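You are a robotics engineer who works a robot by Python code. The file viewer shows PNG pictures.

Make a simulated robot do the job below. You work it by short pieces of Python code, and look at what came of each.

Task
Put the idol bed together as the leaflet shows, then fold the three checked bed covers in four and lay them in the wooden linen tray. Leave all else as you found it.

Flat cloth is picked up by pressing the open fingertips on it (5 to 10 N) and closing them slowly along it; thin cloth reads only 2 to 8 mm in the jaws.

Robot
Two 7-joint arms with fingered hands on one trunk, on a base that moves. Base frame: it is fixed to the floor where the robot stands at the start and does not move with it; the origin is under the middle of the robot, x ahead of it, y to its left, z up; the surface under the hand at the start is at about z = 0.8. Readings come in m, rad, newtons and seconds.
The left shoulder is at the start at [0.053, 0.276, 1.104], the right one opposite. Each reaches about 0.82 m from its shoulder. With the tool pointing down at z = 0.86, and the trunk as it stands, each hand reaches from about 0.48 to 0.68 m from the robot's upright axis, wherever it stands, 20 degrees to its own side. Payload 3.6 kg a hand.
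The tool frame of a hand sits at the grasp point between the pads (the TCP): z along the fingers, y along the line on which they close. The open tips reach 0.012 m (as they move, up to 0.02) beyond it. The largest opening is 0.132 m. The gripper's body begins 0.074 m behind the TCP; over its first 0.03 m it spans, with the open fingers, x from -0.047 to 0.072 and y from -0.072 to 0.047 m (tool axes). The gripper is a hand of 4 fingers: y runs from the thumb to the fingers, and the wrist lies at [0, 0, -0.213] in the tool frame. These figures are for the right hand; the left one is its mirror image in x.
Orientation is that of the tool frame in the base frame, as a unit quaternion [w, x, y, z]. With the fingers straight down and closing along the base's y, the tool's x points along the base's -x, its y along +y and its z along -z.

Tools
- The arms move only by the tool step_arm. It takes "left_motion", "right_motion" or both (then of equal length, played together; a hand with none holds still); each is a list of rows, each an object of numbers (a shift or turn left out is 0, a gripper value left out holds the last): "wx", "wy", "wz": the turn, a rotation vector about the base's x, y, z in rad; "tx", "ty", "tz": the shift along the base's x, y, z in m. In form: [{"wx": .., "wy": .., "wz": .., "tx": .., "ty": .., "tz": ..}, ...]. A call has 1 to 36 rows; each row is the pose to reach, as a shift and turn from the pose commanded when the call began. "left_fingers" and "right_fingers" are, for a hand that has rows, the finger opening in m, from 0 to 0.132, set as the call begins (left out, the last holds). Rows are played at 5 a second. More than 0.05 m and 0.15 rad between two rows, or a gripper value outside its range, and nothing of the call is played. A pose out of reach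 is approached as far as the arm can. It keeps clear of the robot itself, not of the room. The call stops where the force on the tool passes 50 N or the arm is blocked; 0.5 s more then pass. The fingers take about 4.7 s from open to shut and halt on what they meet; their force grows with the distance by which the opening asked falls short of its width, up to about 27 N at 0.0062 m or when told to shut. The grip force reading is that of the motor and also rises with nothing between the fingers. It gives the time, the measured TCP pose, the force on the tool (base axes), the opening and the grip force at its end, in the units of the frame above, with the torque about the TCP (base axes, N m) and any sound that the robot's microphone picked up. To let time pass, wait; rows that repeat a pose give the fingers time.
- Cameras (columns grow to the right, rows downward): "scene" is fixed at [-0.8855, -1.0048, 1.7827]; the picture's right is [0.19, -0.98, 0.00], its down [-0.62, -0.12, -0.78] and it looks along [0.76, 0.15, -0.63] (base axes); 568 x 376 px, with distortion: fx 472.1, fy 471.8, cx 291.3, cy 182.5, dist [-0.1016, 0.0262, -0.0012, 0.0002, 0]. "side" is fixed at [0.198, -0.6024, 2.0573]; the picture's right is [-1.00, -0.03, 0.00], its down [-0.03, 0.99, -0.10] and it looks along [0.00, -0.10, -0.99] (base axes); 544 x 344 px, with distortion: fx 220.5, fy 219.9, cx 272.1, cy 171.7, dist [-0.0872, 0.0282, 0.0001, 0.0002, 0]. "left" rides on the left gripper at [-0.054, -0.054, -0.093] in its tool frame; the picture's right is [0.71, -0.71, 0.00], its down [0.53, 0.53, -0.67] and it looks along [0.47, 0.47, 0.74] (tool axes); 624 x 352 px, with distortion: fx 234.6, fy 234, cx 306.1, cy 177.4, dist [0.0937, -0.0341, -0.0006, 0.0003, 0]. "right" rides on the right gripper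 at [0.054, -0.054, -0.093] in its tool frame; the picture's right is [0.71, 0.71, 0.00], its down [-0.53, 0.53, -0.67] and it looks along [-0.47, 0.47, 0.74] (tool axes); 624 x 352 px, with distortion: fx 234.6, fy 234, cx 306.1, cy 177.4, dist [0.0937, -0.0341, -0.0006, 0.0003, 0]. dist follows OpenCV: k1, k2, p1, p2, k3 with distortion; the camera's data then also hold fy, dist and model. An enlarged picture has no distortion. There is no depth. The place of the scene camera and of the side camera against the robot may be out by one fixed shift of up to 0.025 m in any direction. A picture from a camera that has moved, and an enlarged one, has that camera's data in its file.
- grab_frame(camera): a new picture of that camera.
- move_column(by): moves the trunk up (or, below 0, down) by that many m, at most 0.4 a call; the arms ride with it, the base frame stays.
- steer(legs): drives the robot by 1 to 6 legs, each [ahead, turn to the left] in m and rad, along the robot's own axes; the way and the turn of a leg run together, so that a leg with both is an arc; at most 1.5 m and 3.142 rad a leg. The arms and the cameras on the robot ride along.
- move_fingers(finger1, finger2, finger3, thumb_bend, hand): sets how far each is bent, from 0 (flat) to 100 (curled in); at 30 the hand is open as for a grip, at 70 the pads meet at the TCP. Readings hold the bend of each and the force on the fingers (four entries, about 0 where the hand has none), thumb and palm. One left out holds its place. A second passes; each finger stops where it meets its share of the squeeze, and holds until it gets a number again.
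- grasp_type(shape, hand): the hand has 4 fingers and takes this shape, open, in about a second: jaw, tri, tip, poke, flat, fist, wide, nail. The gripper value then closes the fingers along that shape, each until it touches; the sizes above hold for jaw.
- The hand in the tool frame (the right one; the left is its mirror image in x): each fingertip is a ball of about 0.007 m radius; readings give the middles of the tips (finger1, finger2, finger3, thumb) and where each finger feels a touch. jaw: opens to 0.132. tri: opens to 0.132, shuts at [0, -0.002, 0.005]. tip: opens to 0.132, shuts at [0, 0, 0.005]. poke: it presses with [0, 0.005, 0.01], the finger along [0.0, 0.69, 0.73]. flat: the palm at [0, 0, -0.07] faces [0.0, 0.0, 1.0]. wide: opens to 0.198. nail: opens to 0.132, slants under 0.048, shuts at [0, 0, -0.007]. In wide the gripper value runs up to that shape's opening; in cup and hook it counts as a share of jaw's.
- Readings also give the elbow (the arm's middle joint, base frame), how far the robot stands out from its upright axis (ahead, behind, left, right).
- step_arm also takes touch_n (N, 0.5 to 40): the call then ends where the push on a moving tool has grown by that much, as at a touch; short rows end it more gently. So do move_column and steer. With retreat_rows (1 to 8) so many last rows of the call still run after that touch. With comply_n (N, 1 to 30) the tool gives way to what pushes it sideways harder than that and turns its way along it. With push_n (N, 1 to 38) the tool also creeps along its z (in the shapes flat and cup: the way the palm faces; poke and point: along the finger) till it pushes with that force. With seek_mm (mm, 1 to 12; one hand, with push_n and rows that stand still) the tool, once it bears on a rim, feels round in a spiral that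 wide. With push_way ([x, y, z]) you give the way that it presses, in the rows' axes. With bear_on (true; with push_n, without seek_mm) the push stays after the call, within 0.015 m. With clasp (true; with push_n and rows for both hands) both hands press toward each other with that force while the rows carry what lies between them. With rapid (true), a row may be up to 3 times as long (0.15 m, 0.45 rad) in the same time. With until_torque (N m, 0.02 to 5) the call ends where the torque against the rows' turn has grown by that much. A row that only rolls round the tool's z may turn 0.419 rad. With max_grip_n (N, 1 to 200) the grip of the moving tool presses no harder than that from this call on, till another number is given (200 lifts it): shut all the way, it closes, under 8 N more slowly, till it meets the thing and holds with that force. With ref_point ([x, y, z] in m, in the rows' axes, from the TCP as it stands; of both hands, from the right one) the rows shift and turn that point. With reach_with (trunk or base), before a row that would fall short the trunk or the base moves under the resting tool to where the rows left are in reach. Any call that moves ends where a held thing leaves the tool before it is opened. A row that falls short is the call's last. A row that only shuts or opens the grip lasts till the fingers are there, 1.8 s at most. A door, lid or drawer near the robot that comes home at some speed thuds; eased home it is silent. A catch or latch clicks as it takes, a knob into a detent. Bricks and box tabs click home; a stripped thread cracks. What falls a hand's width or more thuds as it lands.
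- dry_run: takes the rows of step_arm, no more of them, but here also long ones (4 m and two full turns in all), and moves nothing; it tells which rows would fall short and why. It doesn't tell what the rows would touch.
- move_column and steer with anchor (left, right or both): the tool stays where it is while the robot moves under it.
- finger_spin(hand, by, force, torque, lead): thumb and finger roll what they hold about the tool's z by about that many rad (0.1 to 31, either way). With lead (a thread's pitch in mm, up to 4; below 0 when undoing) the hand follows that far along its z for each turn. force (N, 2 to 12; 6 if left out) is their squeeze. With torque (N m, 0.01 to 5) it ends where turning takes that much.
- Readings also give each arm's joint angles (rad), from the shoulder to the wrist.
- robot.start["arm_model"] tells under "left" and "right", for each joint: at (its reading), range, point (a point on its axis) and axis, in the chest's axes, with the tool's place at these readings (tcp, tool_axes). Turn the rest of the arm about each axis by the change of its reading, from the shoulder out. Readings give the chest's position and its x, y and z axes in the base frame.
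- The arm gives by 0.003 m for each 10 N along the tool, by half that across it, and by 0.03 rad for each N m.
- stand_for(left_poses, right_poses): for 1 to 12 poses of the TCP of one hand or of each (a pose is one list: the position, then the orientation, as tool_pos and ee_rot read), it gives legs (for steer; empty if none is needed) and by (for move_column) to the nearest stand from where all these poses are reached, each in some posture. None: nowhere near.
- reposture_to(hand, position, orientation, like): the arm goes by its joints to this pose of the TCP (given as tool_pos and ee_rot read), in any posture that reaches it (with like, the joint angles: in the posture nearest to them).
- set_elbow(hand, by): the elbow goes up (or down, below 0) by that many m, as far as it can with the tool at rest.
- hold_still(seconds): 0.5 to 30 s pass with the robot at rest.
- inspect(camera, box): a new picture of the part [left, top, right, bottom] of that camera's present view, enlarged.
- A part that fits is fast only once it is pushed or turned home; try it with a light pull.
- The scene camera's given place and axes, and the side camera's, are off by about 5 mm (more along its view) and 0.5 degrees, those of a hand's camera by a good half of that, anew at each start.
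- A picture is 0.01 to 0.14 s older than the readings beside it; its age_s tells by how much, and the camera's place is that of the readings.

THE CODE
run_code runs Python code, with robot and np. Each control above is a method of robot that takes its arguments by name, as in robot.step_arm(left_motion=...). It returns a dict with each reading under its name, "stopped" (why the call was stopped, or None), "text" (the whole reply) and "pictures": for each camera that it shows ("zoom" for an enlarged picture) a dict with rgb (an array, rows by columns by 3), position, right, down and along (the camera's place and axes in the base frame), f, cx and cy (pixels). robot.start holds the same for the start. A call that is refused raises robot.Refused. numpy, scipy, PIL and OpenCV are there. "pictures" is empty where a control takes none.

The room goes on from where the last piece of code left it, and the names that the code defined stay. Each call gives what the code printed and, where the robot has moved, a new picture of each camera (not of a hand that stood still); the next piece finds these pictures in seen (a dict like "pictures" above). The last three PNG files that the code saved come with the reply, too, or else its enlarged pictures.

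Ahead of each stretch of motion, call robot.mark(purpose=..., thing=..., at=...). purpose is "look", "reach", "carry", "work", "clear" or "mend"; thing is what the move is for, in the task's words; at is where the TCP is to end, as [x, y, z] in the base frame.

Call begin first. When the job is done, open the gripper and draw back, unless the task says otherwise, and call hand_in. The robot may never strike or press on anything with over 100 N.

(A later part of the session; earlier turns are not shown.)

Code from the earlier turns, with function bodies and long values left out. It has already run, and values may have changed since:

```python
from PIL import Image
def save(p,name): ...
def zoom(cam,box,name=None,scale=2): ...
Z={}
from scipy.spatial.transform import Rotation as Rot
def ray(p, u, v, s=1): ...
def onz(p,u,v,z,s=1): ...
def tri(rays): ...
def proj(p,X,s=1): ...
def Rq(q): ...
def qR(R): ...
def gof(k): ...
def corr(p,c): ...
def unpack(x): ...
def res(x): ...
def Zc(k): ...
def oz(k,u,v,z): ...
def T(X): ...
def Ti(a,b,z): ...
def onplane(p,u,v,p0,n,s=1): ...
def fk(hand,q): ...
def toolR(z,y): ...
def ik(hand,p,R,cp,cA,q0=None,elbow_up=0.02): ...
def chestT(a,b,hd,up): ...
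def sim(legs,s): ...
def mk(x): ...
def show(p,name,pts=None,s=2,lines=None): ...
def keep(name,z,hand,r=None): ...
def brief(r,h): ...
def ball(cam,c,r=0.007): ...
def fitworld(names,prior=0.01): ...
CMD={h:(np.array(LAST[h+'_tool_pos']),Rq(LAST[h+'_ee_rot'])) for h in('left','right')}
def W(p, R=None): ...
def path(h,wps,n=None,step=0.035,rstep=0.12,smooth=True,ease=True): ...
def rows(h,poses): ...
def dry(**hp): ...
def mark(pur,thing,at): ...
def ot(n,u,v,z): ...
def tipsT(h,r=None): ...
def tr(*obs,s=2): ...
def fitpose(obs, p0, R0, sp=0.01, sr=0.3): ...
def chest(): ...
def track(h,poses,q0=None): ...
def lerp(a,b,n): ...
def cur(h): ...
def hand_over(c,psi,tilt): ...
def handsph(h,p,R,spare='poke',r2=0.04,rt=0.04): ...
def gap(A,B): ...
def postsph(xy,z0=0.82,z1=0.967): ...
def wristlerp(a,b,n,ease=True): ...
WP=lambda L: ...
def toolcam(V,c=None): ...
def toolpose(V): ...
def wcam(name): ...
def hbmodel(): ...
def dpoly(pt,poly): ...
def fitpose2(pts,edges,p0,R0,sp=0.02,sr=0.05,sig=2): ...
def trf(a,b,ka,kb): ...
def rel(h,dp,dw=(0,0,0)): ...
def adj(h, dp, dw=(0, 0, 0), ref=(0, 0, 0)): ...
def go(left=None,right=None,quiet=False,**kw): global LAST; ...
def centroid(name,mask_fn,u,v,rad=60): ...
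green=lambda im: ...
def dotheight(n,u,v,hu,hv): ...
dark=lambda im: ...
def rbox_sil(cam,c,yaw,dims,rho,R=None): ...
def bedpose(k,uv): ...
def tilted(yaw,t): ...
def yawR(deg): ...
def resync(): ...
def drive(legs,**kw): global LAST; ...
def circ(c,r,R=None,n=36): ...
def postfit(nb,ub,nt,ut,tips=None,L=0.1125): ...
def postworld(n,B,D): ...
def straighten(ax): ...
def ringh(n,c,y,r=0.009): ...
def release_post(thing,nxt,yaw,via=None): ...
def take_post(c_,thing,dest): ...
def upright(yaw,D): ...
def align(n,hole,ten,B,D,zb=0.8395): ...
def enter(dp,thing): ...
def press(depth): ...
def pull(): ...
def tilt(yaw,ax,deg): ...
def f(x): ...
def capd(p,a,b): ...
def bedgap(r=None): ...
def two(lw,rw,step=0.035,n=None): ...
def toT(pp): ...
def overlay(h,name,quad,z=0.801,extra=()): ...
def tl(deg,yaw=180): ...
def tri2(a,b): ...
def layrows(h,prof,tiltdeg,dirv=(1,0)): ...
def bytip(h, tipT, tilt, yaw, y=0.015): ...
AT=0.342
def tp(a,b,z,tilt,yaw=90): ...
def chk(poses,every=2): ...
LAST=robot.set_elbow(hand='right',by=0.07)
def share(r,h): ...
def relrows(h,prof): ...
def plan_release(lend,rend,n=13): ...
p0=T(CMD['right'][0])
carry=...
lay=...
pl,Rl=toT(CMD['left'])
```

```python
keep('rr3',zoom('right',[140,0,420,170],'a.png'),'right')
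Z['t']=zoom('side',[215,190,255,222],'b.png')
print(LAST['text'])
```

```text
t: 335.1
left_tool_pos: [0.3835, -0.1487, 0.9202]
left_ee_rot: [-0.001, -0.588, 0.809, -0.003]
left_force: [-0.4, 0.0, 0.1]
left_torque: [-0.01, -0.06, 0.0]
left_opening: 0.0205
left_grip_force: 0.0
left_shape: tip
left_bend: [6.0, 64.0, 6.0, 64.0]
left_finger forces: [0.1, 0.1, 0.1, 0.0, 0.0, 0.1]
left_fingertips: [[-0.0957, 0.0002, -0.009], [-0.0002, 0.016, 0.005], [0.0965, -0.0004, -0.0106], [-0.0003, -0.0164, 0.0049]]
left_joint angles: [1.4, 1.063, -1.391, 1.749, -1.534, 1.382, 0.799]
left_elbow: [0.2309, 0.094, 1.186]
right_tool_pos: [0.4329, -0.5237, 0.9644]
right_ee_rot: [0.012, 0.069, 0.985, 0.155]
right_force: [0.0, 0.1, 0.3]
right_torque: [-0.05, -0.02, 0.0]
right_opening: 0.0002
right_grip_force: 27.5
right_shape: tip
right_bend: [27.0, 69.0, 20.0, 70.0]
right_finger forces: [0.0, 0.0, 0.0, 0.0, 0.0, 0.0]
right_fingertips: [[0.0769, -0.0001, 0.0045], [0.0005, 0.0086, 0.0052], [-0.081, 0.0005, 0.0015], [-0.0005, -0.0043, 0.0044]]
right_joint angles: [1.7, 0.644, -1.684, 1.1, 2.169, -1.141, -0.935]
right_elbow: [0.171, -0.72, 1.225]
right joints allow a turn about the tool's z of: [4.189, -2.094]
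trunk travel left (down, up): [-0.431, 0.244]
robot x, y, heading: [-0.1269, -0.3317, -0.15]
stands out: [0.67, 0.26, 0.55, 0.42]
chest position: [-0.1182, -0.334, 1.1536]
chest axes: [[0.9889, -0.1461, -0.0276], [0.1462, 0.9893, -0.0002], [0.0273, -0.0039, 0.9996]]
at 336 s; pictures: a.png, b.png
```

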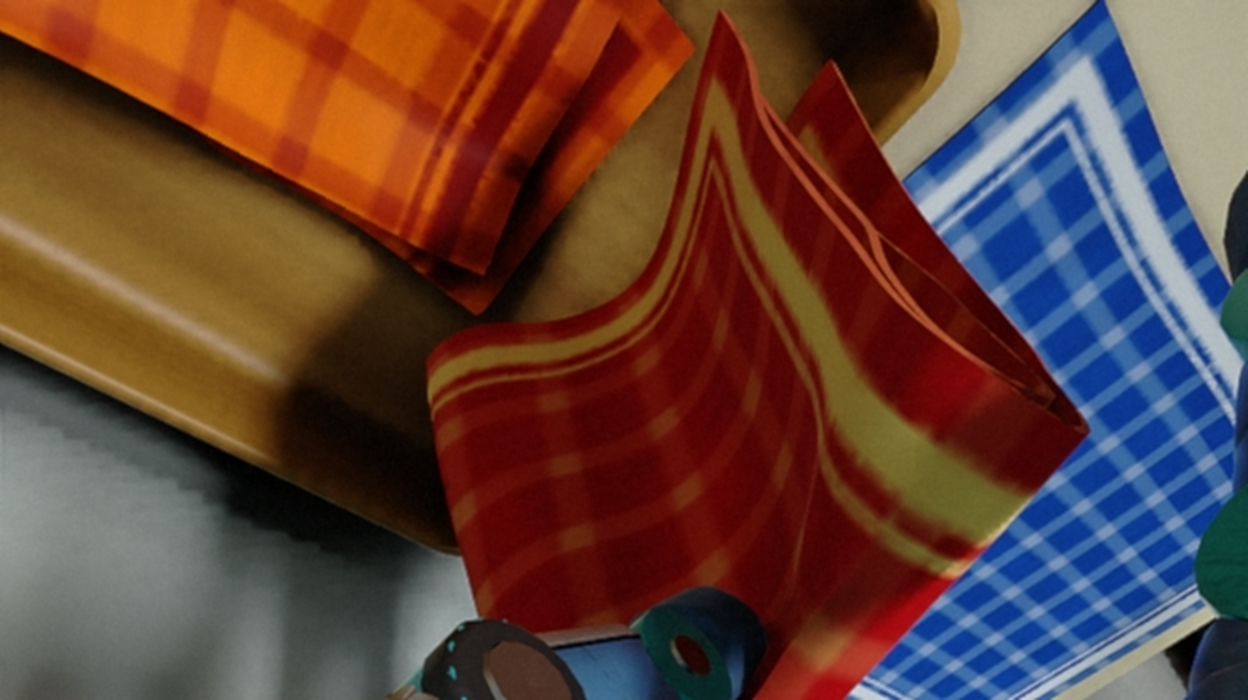

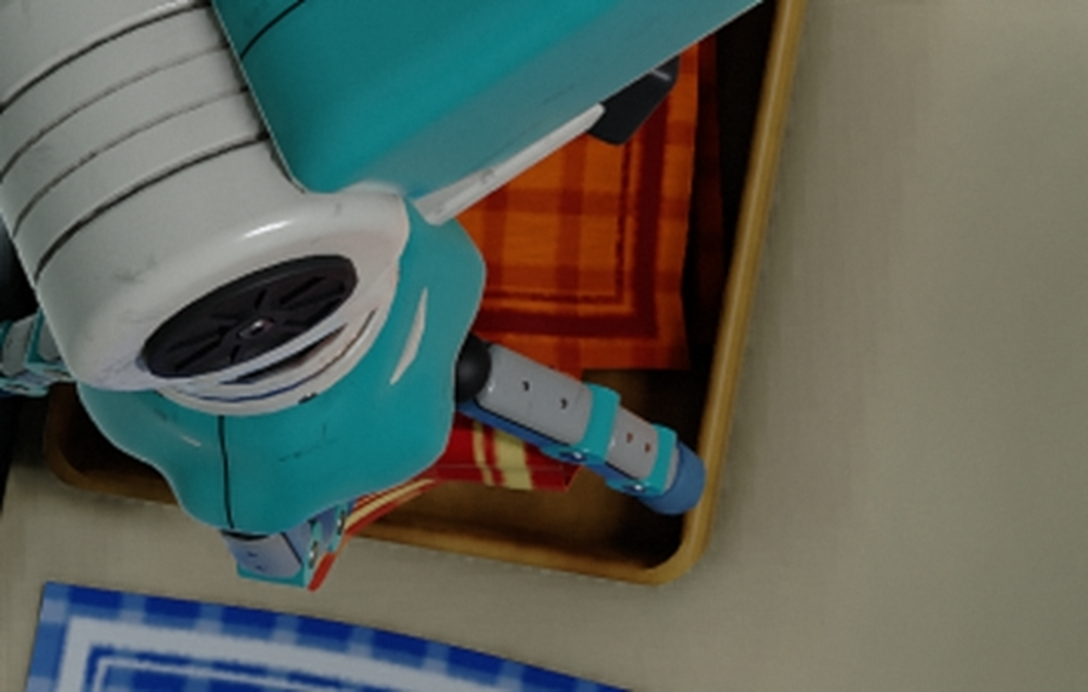

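```python
for nm,u,v in [('o_fold_bot',478,313),('o_exposed',693,45),('o_fold_top',487,275)]:
    print(nm,np.round(ot('rr3',u,v,0.808),3))
for nm,u,v in [('near lead',722,12),('near trail',832,62),('fold lead',428,362),('mid lead',650,270)]:
    print(nm,[np.round(ot('rr3',u,v,z),3) for z in (0.83,0.845,0.86,0.875)])
print([np.round(T(oz('s',346,503,z)),3) for z in (0.83,0.845,0.86,0.875)])
print([np.round(T(oz('s',445,403,z)),3) for z in (0.83,0.845,0.86,0.875)])
print([np.round(T(oz('t',315,590,z)),3) for z in (0.83,0.845,0.86,0.875)])
print([np.round(T(oz('t',570,490,z)),3) for z in (0.83,0.845,0.86,0.875)])
print('orange top corner',np.round(T(oz('t',687,367,0.808)),3))
```

```text
o_fold_bot [ 0.39  -0.325  0.808]
o_exposed [ 0.314 -0.325  0.808]
o_fold_top [ 0.38  -0.329  0.808]
near lead [array([ 0.304, -0.334,  0.83 ]), array([ 0.303, -0.34 ,  0.845]), array([ 0.301, -0.346,  0.86 ]), array([ 0.3  , -0.352,  0.875])]
near trail [array([ 0.295, -0.312,  0.83 ]), array([ 0.295, -0.319,  0.845]), array([ 0.294, -0.327,  0.86 ]), array([ 0.293, -0.335,  0.875])]
fold lead [array([ 0.396, -0.336,  0.83 ]), array([ 0.388, -0.342,  0.845]), array([ 0.38 , -0.348,  0.86 ]), array([ 0.372, -0.354,  0.875])]
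mid lead [array([ 0.348, -0.311,  0.83 ]), array([ 0.344, -0.319,  0.845]), array([ 0.339, -0.327,  0.86 ]), array([ 0.335, -0.334,  0.875])]
[array([ 0.314, -0.325,  0.83 ]), array([ 0.295, -0.336,  0.845]), array([ 0.275, -0.346,  0.86 ]), array([ 0.256, -0.357,  0.875])]
[array([ 0.397, -0.332,  0.83 ]), array([ 0.377, -0.343,  0.845]), array([ 0.356, -0.353,  0.86 ]), array([ 0.336, -0.364,  0.875])]
[array([ 0.364, -0.28 ,  0.83 ]), array([ 0.361, -0.282,  0.845]), array([ 0.358, -0.284,  0.86 ]), array([ 0.356, -0.286,  0.875])]
[array([ 0.305, -0.315,  0.83 ]), array([ 0.302, -0.317,  0.845]), array([ 0.3  , -0.319,  0.86 ]), array([ 0.298, -0.32 ,  0.875])]
orange top corner [ 0.283 -0.349  0.808]
at 336 s; pictures: none, as the robot has not moved
```

```python
lay=[tp(AT,b,z,t) for b,z,t in [(-0.345,0.965,19),(-0.362,0.96,20),(-0.381,0.954,22),(-0.40,0.946,24),(-0.422,0.934,26),(-0.443,0.919,28),(-0.458,0.905,30),(-0.466,0.897,31)]]
mark('carry','red checked bed cover',tp(AT,-0.497,0.851,36)[0])
r=go(right=lay)
print(bedgap())
keep('rr4',zoom('right',[60,0,460,230],'a.png'),'right')
Z['s']=zoom('scene',[215,115,305,175],'b.png')
Z['t']=zoom('side',[205,165,265,220],'c.png')
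```

```text
t 339.0 stopped None right T [ 0.3412 -0.4652  0.8941] F [-0.1, -0.7, 0.8] Tq [0.0, -0.03, 0.0] open 0.0002 grip 27.5 tip bend [27.0, 69.0, 20.0, 70.0] ff [0.1, 0.1, 0.1, 0.0, 0.0, 0.0] 
 tips [[0.0769, -0.0001, 0.0045], [0.0005, 0.0086, 0.0052], [-0.0821, -0.0001, 0.0017], [-0.0005, -0.0043, 0.0044]] 
 q [1.375, 0.885, -1.534, 1.058, 2.286, -1.107, -1.365] elbow [ 0.0758 -0.6603  1.1579]
 err [-0.0008  0.0008 -0.0029] 0.0058
0.082
at 339 s; pictures: scene, right, side, a.png, b.png, c.png
```

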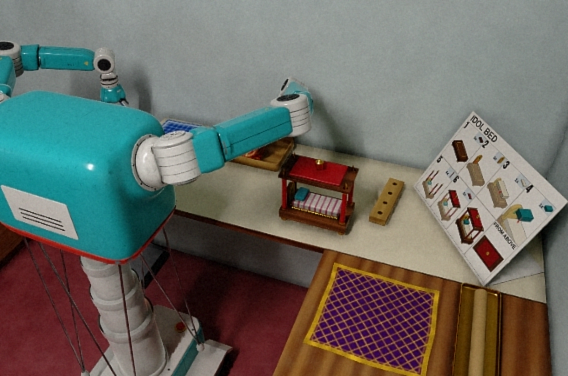

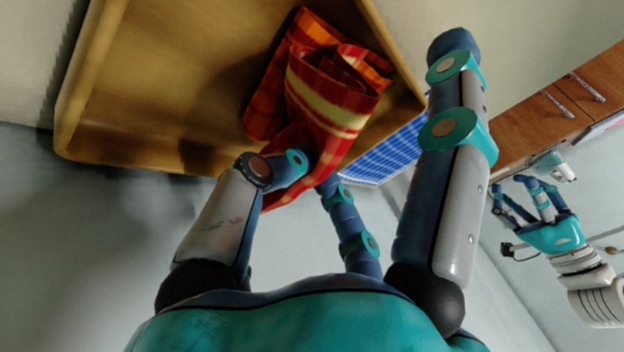

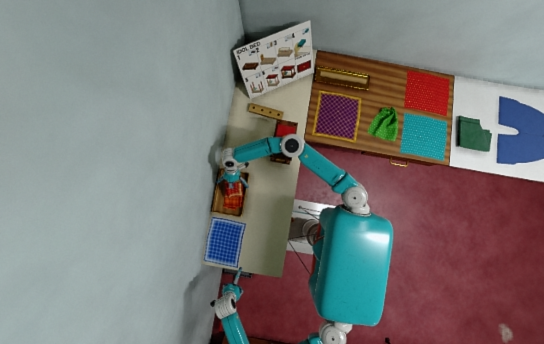

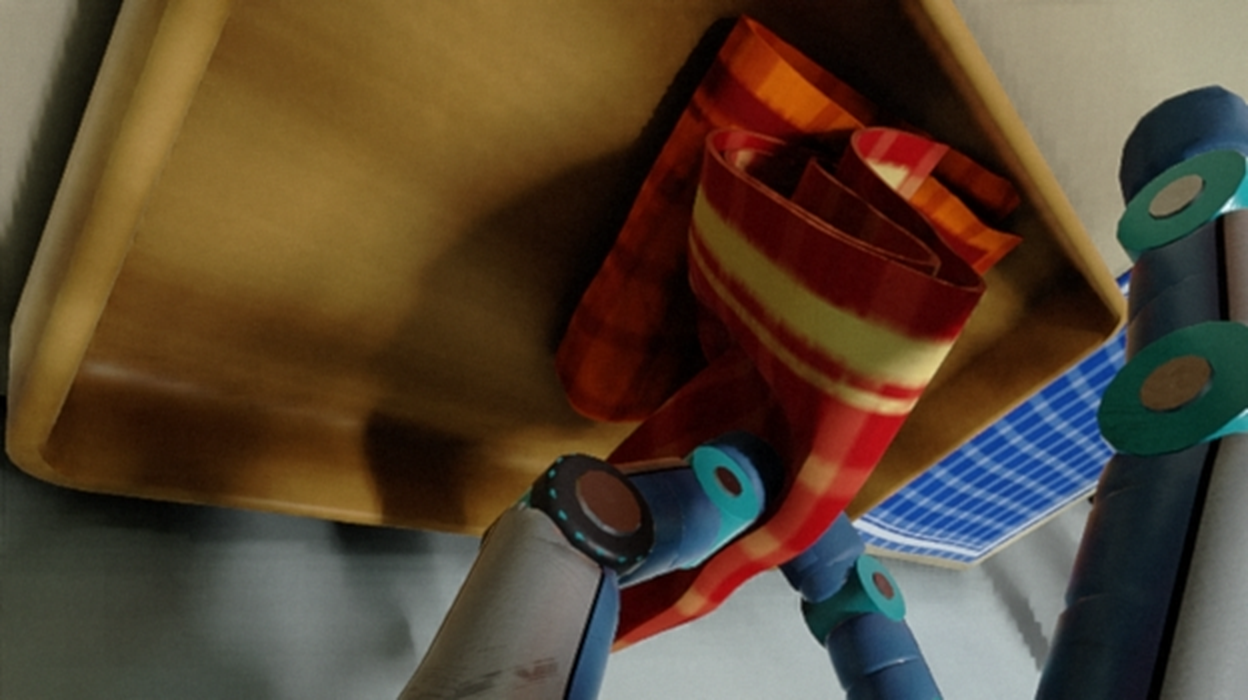

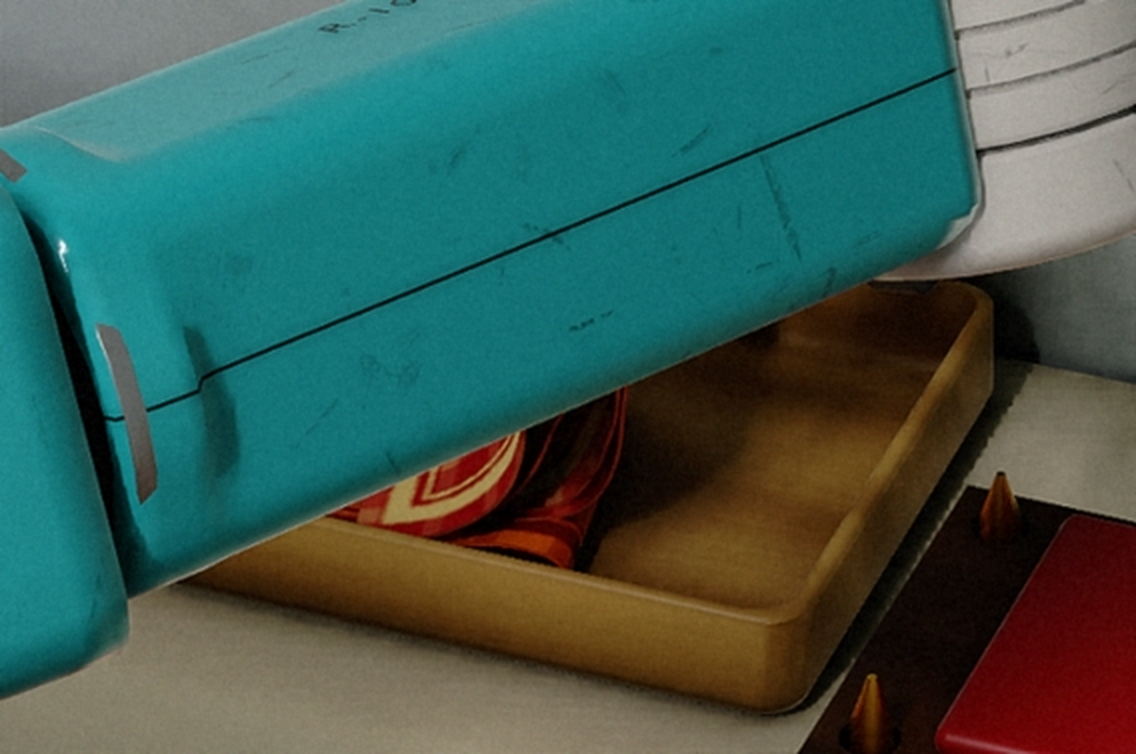

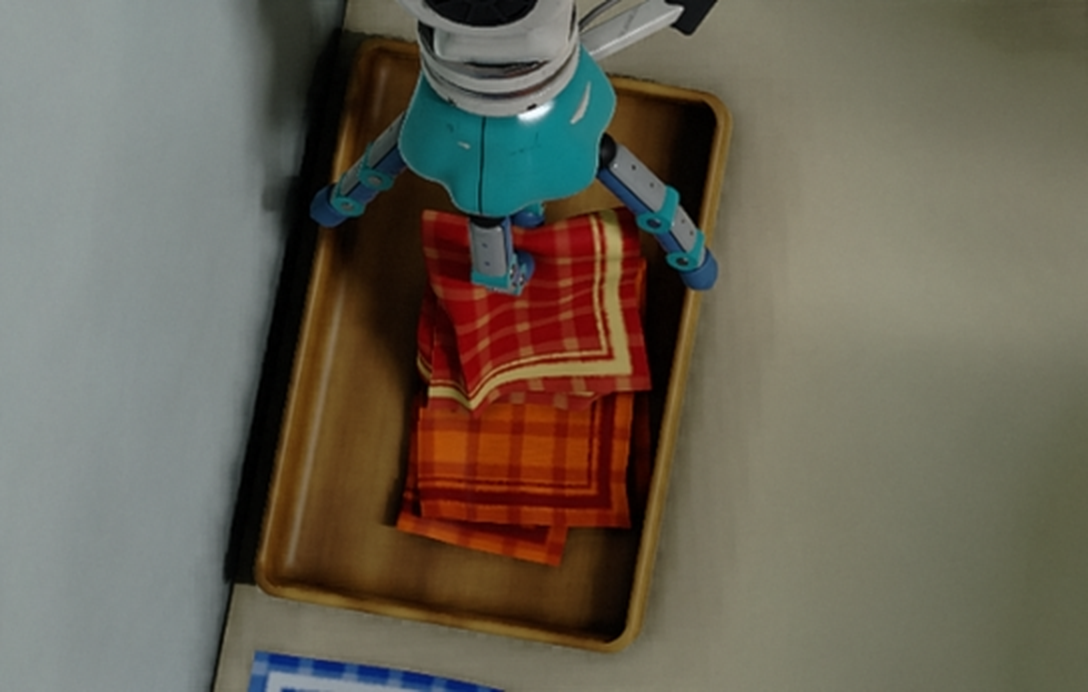

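```python
lay2=[tp(AT,b,z,t) for b,z,t in [(-0.474,0.892,31.5),(-0.485,0.883,32),(-0.493,0.872,32.5),(-0.498,0.862,33),(-0.5,0.855,33),(-0.5,0.854,33)]]
wd=[tp(AT,b,z,t) for b,z,t in [(-0.5,0.854,33),(-0.502,0.854,33),(-0.51,0.855,30),(-0.522,0.86,26),(-0.532,0.87,21),(-0.537,0.888,16),(-0.535,0.91,11)]]
chk(lay2+wd,1)
def traygap(pp,r2=0.007):
    p,R=toT(pp);S,rad=handsph('right',p,R,'tip',r2,r2)
    rim=[]
    c=[(0.276,-0.298),(0.44,-0.298),(0.44,-0.538),(0.276,-0.538),(0.276,-0.298)]
    for a,b in zip(c[:-1],c[1:]): rim+= [np.r_[np.array(a)+(np.array(b)-a)*u,0.828] for u in np.linspace(0,1,60)]
    rim=np.array(rim)
    return round(float((np.linalg.norm(S[:,None]-rim[None],axis=2)-rad[:,None]).min()-0.003),3)
print([traygap(x) for x in lay2],[traygap(x,0.018) for x in wd])
dry(right=lay2+wd)
```

```text
[ 0.342 -0.474  0.892] 0.0 [ 0.07 -0.66  1.15] bed 0.078 wall 0.012 low 0.875
[ 0.342 -0.485  0.883] 0.0 [ 0.07 -0.66  1.15] bed 0.069 wall 0.012 low 0.866
[ 0.342 -0.493  0.872] 0.0 [ 0.07 -0.66  1.14] bed 0.06 wall 0.012 low 0.855
[ 0.342 -0.498  0.862] 0.0 [ 0.07 -0.66  1.13] bed 0.051 wall 0.012 low 0.845
[ 0.342 -0.5    0.855] 0.0 [ 0.07 -0.66  1.13] bed 0.045 wall 0.012 low 0.838
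[ 0.342 -0.5    0.854] 0.0 [ 0.07 -0.66  1.13] bed 0.045 wall 0.012 low 0.837
[ 0.342 -0.5    0.854] 0.0 [ 0.07 -0.66  1.13] bed 0.045 wall 0.012 low 0.837
[ 0.342 -0.502  0.854] 0.0 [ 0.07 -0.66  1.13] bed 0.045 wall 0.012 low 0.837
[ 0.342 -0.51   0.855] 0.0 [ 0.07 -0.66  1.13] bed 0.051 wall 0.012 low 0.838
[ 0.342 -0.522  0.86 ] 0.0 [ 0.07 -0.66  1.14] bed 0.062 wall 0.012 low 0.843
[ 0.342 -0.532  0.87 ] 0.0 [ 0.07 -0.67  1.16] bed 0.078 wall 0.012 low 0.854
[ 0.342 -0.537  0.888] 0.0 [ 0.07 -0.66  1.18] bed 0.098 wall 0.012 low 0.872
[ 0.342 -0.535  0.91 ] 0.0 [ 0.08 -0.66  1.2 ] bed 0.121 wall 0.012 low 0.895
[0.062, 0.05, 0.037, 0.026, 0.018, 0.018] [0.011, 0.01, 0.007, 0.008, 0.02, 0.04, 0.063]
every row is in reach
right fingertips at the last pose, as now bent (base frame): [[0.33, -0.71, 0.903], [0.407, -0.712, 0.904], [0.487, -0.733, 0.905], [0.405, -0.724, 0.901]]
at 339 s; pictures: scene, side
```

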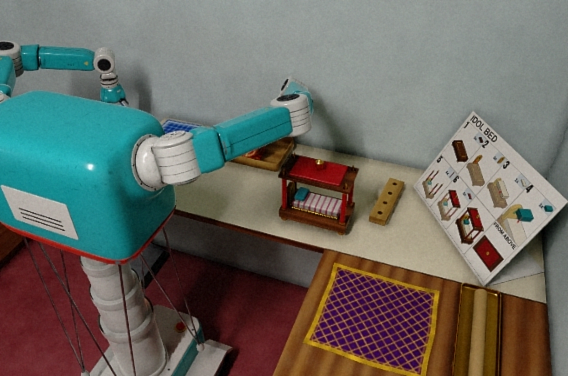

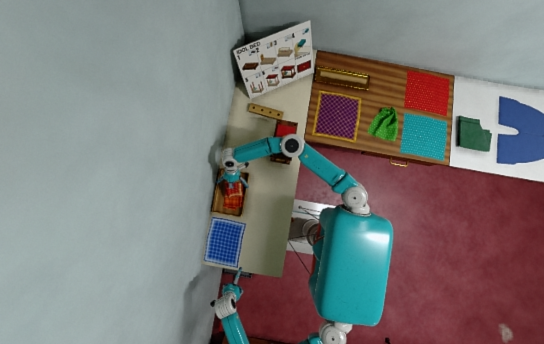

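```python
r=go(right=lay2)
print(bedgap())
keep('rr5',zoom('right',[60,0,460,230],'a.png'),'right')
Z['t']=zoom('side',[205,165,265,220],'c.png')
```

```text
t 340.4 stopped None right T [ 0.3414 -0.4992  0.8512] F [-0.1, -0.8, 0.8] Tq [0.02, -0.03, 0.0] open 0.0004 grip 26.9 tip bend [27.0, 69.0, 19.0, 70.0] ff [0.0, 0.0, 0.0, 0.1, 0.1, 0.1] 
 tips [[0.0769, -0.0001, 0.0045], [0.0005, 0.0086, 0.0052], [-0.0821, -0.0001, 0.0017], [-0.0005, -0.0043, 0.0044]] 
 q [1.279, 0.864, -1.522, 0.925, 2.344, -1.117, -1.536] elbow [ 0.0711 -0.6629  1.1279]
 err [-0.0006  0.0008 -0.0028] 0.0026
0.044
at 340 s; pictures: scene, right, side, a.png, c.png
```

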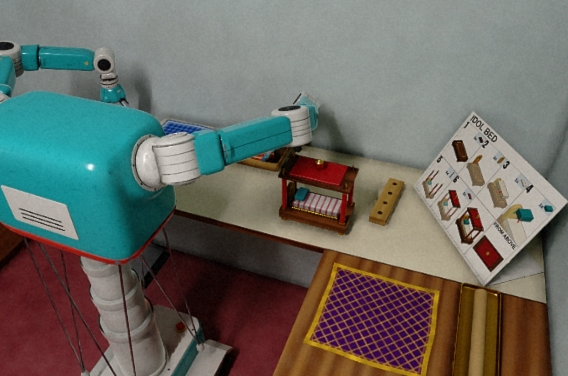

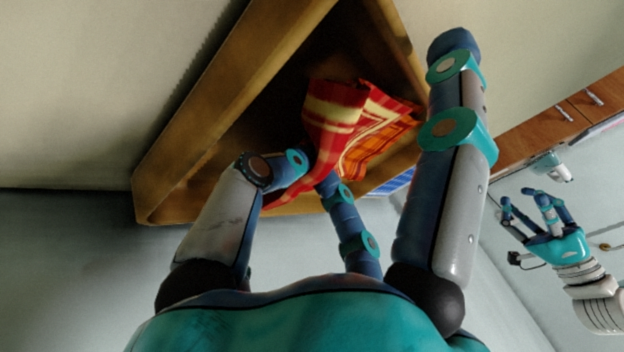

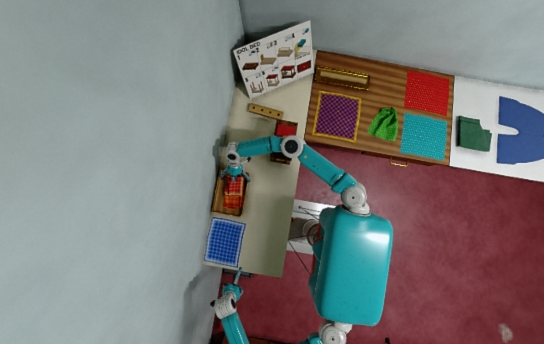

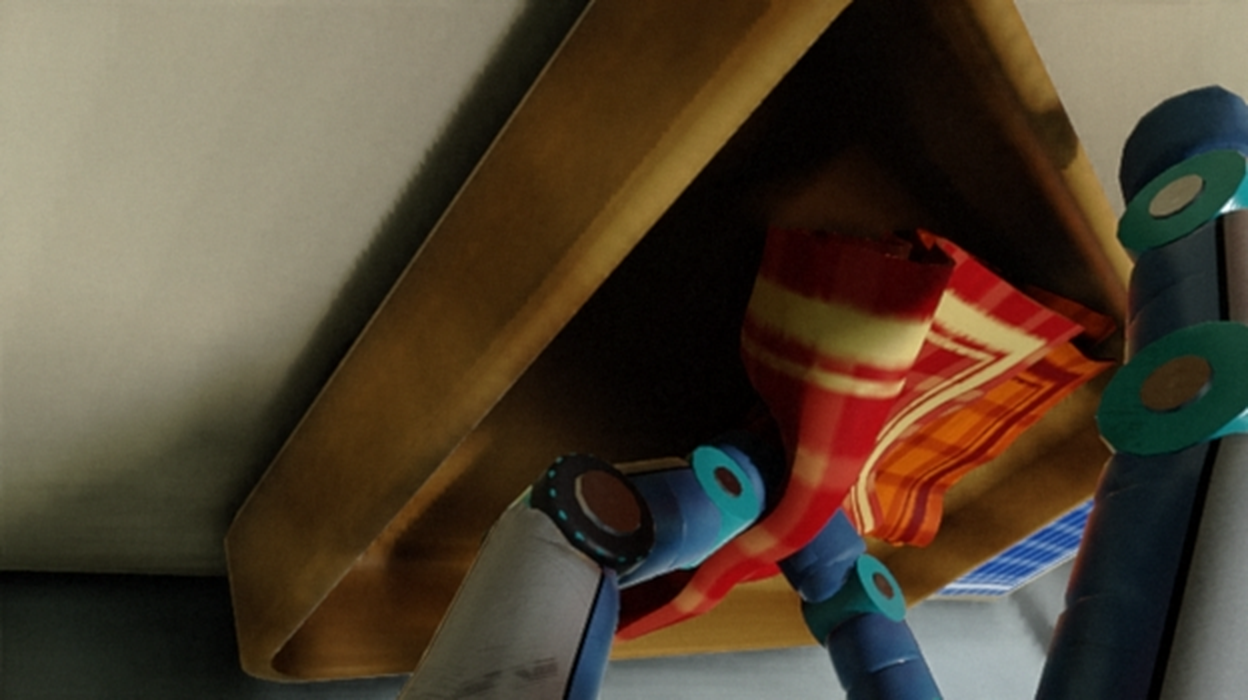

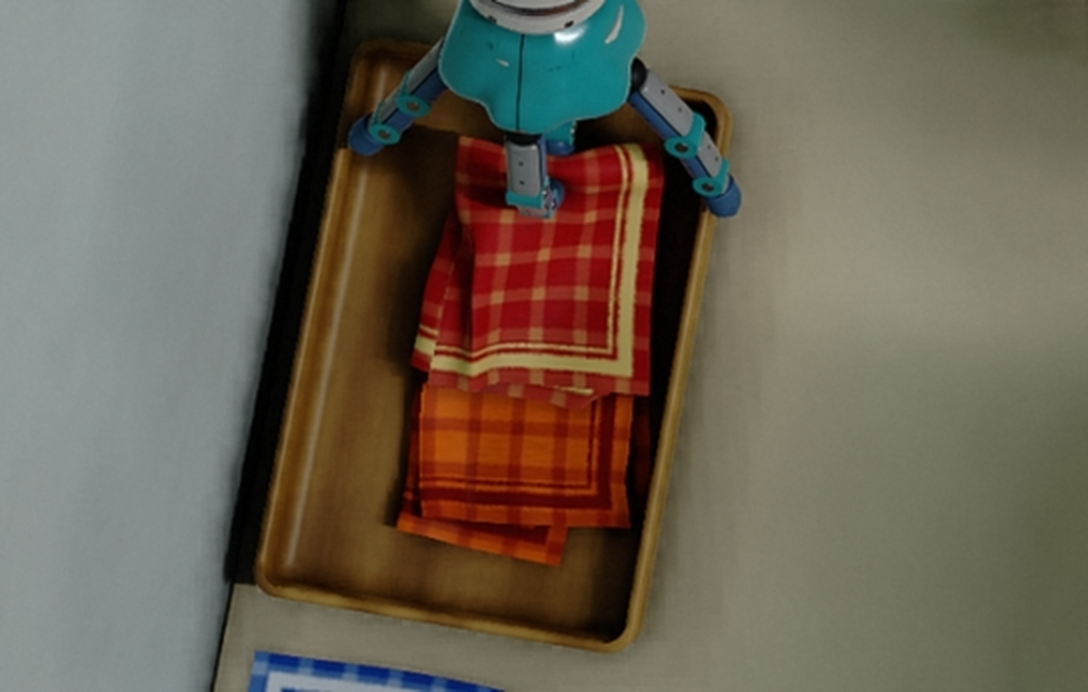

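```python
sv=dict(CMD);CMD['right']=wd[-1]
R2=path('right',[tp(0.335,-0.515,0.925,6),tp(0.303,-0.425,0.925,0)],n=9)
CMD.update(sv)
Rr=wd+R2
Ld=W([0.275,-0.147,0.835],yawR(90))
L=path('left',[W([0.262,-0.08,0.885],yawR(120)),Ld],n=len(Rr))
dry(left=L,right=Rr);chk(Rr,3)
print([np.round(x[0],2) for x in track('left',[toT(x) for x in L])][-1])
# later poses
for yaw in (170,):
    for h,b,z in(('left',-0.05,0.82),('right',-0.232,0.816)):
        ps=[(np.array([0.235,b,z]),yawR(yaw)),(np.array([0.235,b,z+0.083]),yawR(yaw))]
        ps.append((np.array([0.137,b,z+0.012]),Rot.from_rotvec([0,np.radians(-32),0])*yawR(yaw)))
        print(h,ps[-1][1].apply([0,0,1]))
        for q,e,er,el in track(h,ps): print(np.round(q,2),round(e,4),round(er,4),np.round(el,2))
print([j['range'] for j in robot.start['arm_model']['left']['joints']] if 'joints' in robot.start['arm_model']['left'] else robot.start['arm_model']['left'])
```

```text
every row is in reach
left fingertips at the last pose, as now bent (base frame): [[0.489, -0.342, 0.844], [0.396, -0.313, 0.83], [0.299, -0.315, 0.845], [0.391, -0.346, 0.83]]
right fingertips at the last pose, as now bent (base frame): [[0.307, -0.596, 0.918], [0.383, -0.598, 0.917], [0.463, -0.619, 0.92], [0.381, -0.611, 0.917]]
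[ 0.342 -0.5    0.854] 0.0 [ 0.07 -0.66  1.13] bed 0.046 wall 0.012 low 0.837
[ 0.342 -0.522  0.86 ] 0.0 [ 0.07 -0.66  1.15] bed 0.063 wall 0.012 low 0.843
[ 0.342 -0.535  0.91 ] 0.0 [ 0.08 -0.66  1.2 ] bed 0.123 wall 0.012 low 0.895
[ 0.331 -0.505  0.925] 0.0 [ 0.08 -0.64  1.22] bed 0.146 wall 0.023 low 0.91
[ 0.317 -0.464  0.925] 0.0 [ 0.09 -0.62  1.23] bed 0.161 wall 0.037 low 0.911
[ 0.303 -0.425  0.925] 0.0 [ 0.1  -0.6   1.24] bed 0.178 wall 0.051 low 0.911
[ 1.41  0.46 -1.47  1.25 -1.63  1.31 -0.49]
left [ 0.5299  0.     -0.848 ]
[ 1.3   0.77 -1.48  1.61 -1.71  1.27  0.95] 0.0 0.0 [0.09 0.18 1.12]
[ 1.42  0.85 -1.41  1.7  -1.59  1.39  0.97] 0.0 0.0 [0.09 0.2  1.17]
[ 1.05  0.87 -1.51  2.35 -2.67  1.54  1.62] 0.0 0.0001 [0.05 0.23 1.07]
right [ 0.5299  0.     -0.848 ]
[ 1.6   0.26 -1.79  1.21  1.76 -1.09 -1.76] 0.0 0.0 [ 0.12 -0.46  1.16]
[ 1.74  0.36 -1.71  1.32  1.84 -1.19 -1.74] 0.0 0.0 [ 0.12 -0.48  1.21]
[ 1.56  0.27 -1.8   1.96  0.81 -1.41 -0.76] 0.0 0.0001 [ 0.12 -0.47  1.14]
{'at': [1.68651, 0.24086, -1.05418, 1.62909, -1.5242, 1.77622, 0.15184], 'range': [[-1.15192, 2.96706], [-0.40143, 2.56563], [-2.56563, 2.56563], [0.03491, 2.51327], [-2.86234, 2.86234], [-2.00713, 2.00713], [-3.00197, 3.00197]], 'point': [[0.019, 0.2146, 0.0014], [0.039, 0.276, 0.0229], [0.1318, 0.2676, 0.0316], [0.3452, 0.2195, 0.0581], [0.3586, 0.1262, 0.0796], [0.3261, -0.0629, 0.119], [0.3294, -0.0632, 0.064]], 'axis': [[0.0002, -0.9554, -0.2955], [-0.1163, -0.2935, 0.9489], [-0.9915, 0.0905, -0.0935], [0.0723, -0.2148, -0.974], [0.1657, 0.9655, -0.2007], [0.9858, -0.1568, 0.0598], [-0.0596, 0.0063, 0.9982]], 'slides': [False, False, False, False, False, False, False], 'tcp': [0.3388, -0.0642, -0.0936], 'tool_axes': [[-0.9982, 0.0057, -0.0596], [0.006, 1.0, -0.006], [0.0596, -0.0063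, -0.9982]]}
at 340 s; pictures: scene, side
```

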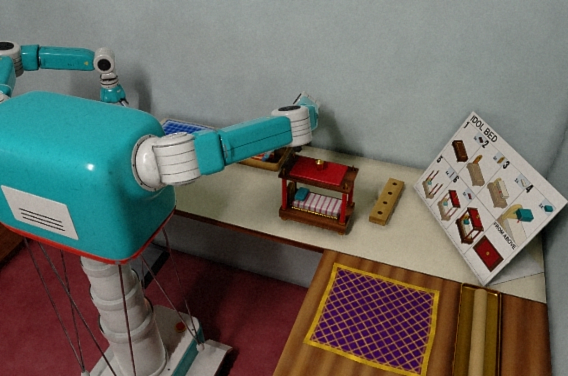

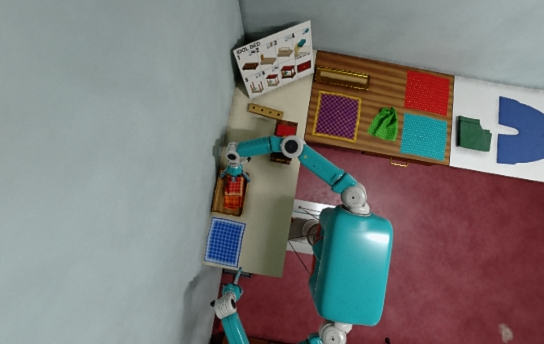

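```python
mark('clear','red checked bed cover',Rr[-1][0])
r=go(left=L,right=Rr,left_fingers=0.10,right_fingers=0.022)
print(bedgap())
keep('rr6',zoom('right',[100,0,500,230],'a.png'),'right')
Z['t']=zoom('side',[205,165,265,220],'b.png')
Z['s']=zoom('scene',[215,115,305,175],'c.png')
```

```text
t 344.0 stopped None left T [ 0.2747 -0.1475  0.8345] F [-0.4, 0.1, 0.3] Tq [-0.02, -0.06, 0.0] open 0.0981 grip 0.2 tip bend [6.0, 40.0, 6.0, 41.0] ff [0.0, 0.0, 0.0, 0.1, 0.1, 0.0] 
 tips [[-0.0957, 0.0002, -0.009], [-0.0005, 0.0558, 0.0043], [0.0965, -0.0004, -0.0106], [-0.0003, -0.0556, 0.0064]] 
 q [1.405, 0.456, -1.457, 1.253, -1.632, 1.328, -0.496] elbow [0.1186 0.0849 1.1219]
 err [-0.0003 -0.0005 -0.0005] 0.0087
t 344.0 stopped None right T [ 0.3021 -0.4243  0.922 ] F [-0.4, 0.0, -0.1] Tq [-0.01, -0.09, 0.0] open 0.0229 grip 0.0 tip bend [6.0, 64.0, 5.0, 63.0] ff [0.1, 0.1, 0.1, 0.0, 0.1, 0.1] 
 tips [[0.0957, 0.0004, -0.0103], [0.0001, 0.0175, 0.0051], [-0.097, 0.0001, -0.009], [0.0003, -0.0181, 0.0049]] 
 q [1.73, 0.768, -1.834, 1.37, 1.934, -1.173, -0.75] elbow [ 0.0955 -0.6009  1.2403]
 err [-0.0009  0.0007 -0.003 ] 0.0052
0.178
at 344 s; pictures: scene, right, left, side, a.png, b.png, c.png
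```

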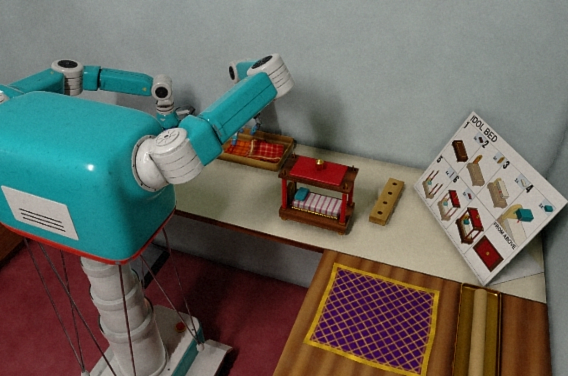

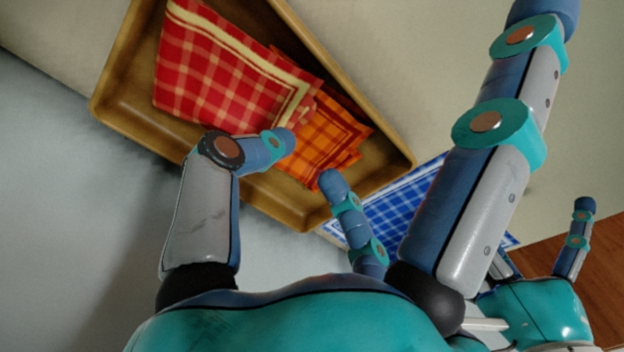

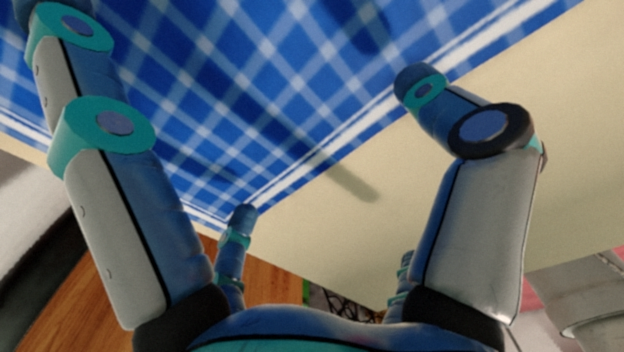

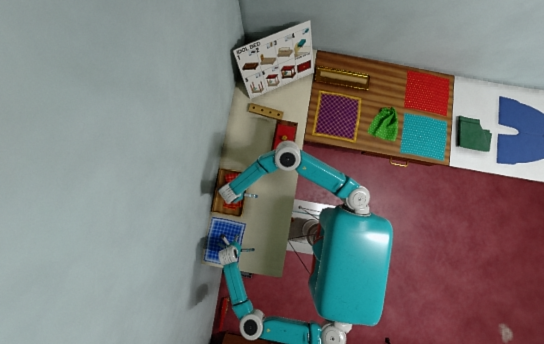

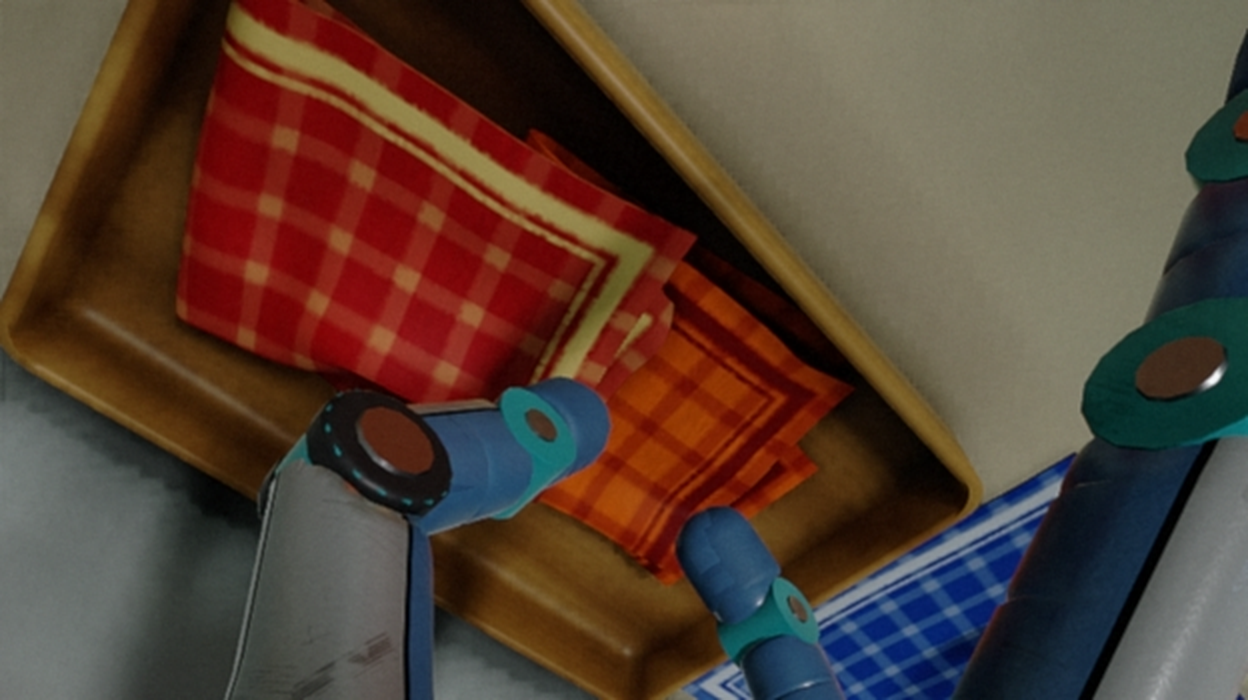

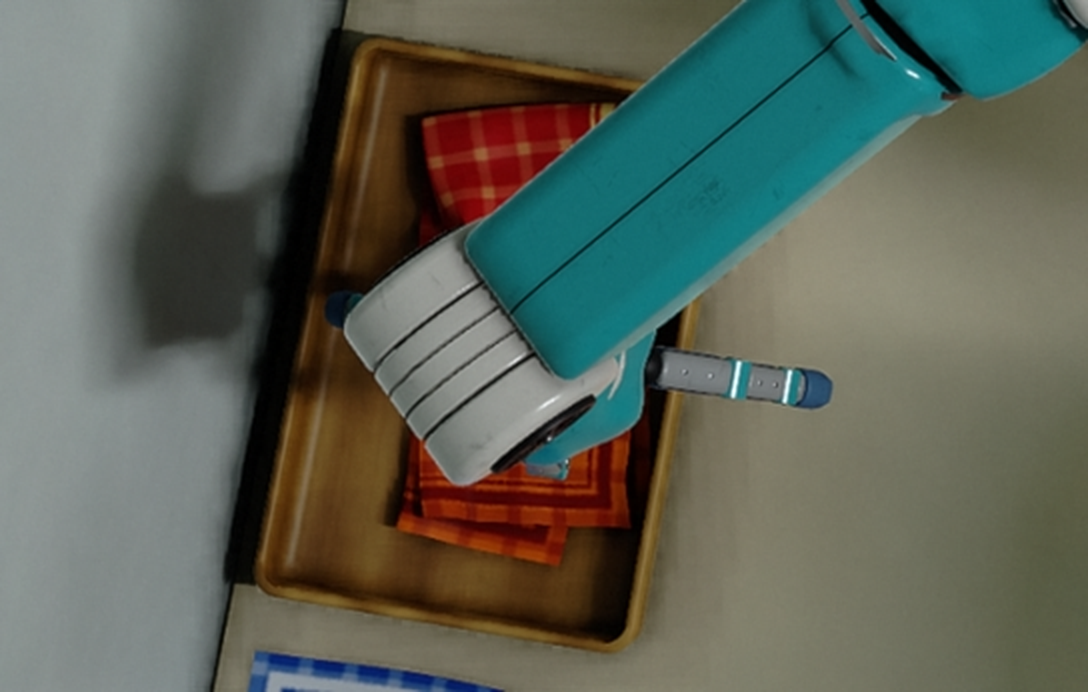

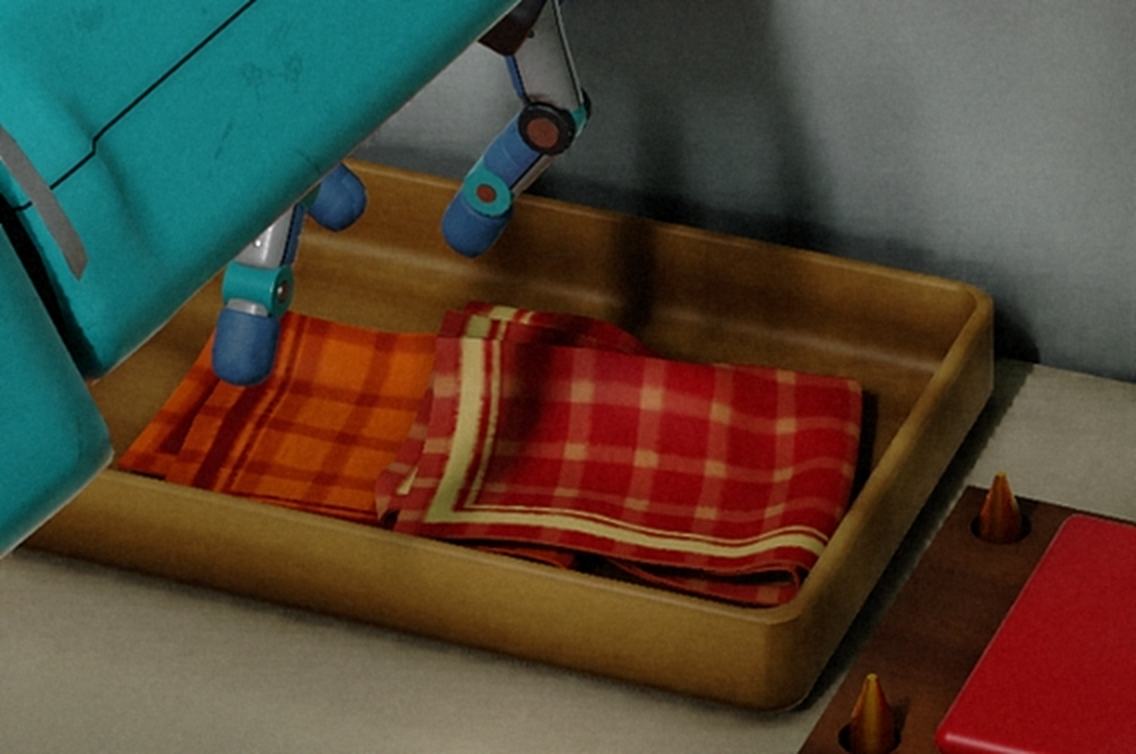

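```python
def bright(z,name,g=0.6):
    a=(255*(z['rgb']/255.)**g).astype(np.uint8);im=Image.fromarray(a);im.resize((im.width*2,im.height*2),Image.LANCZOS).save(name)
z=zoom('right',[260,35,390,180]);keep('rr7',z,'right');bright(z,'a.png')
z=zoom('scene',[232,135,288,167]);Z['s']=z;bright(z,'b.png')
z=zoom('right',[140,0,330,110]);keep('rr8',z,'right');bright(z,'c.png')
```

```text
at 344 s; pictures: a.png, b.png, c.png
```

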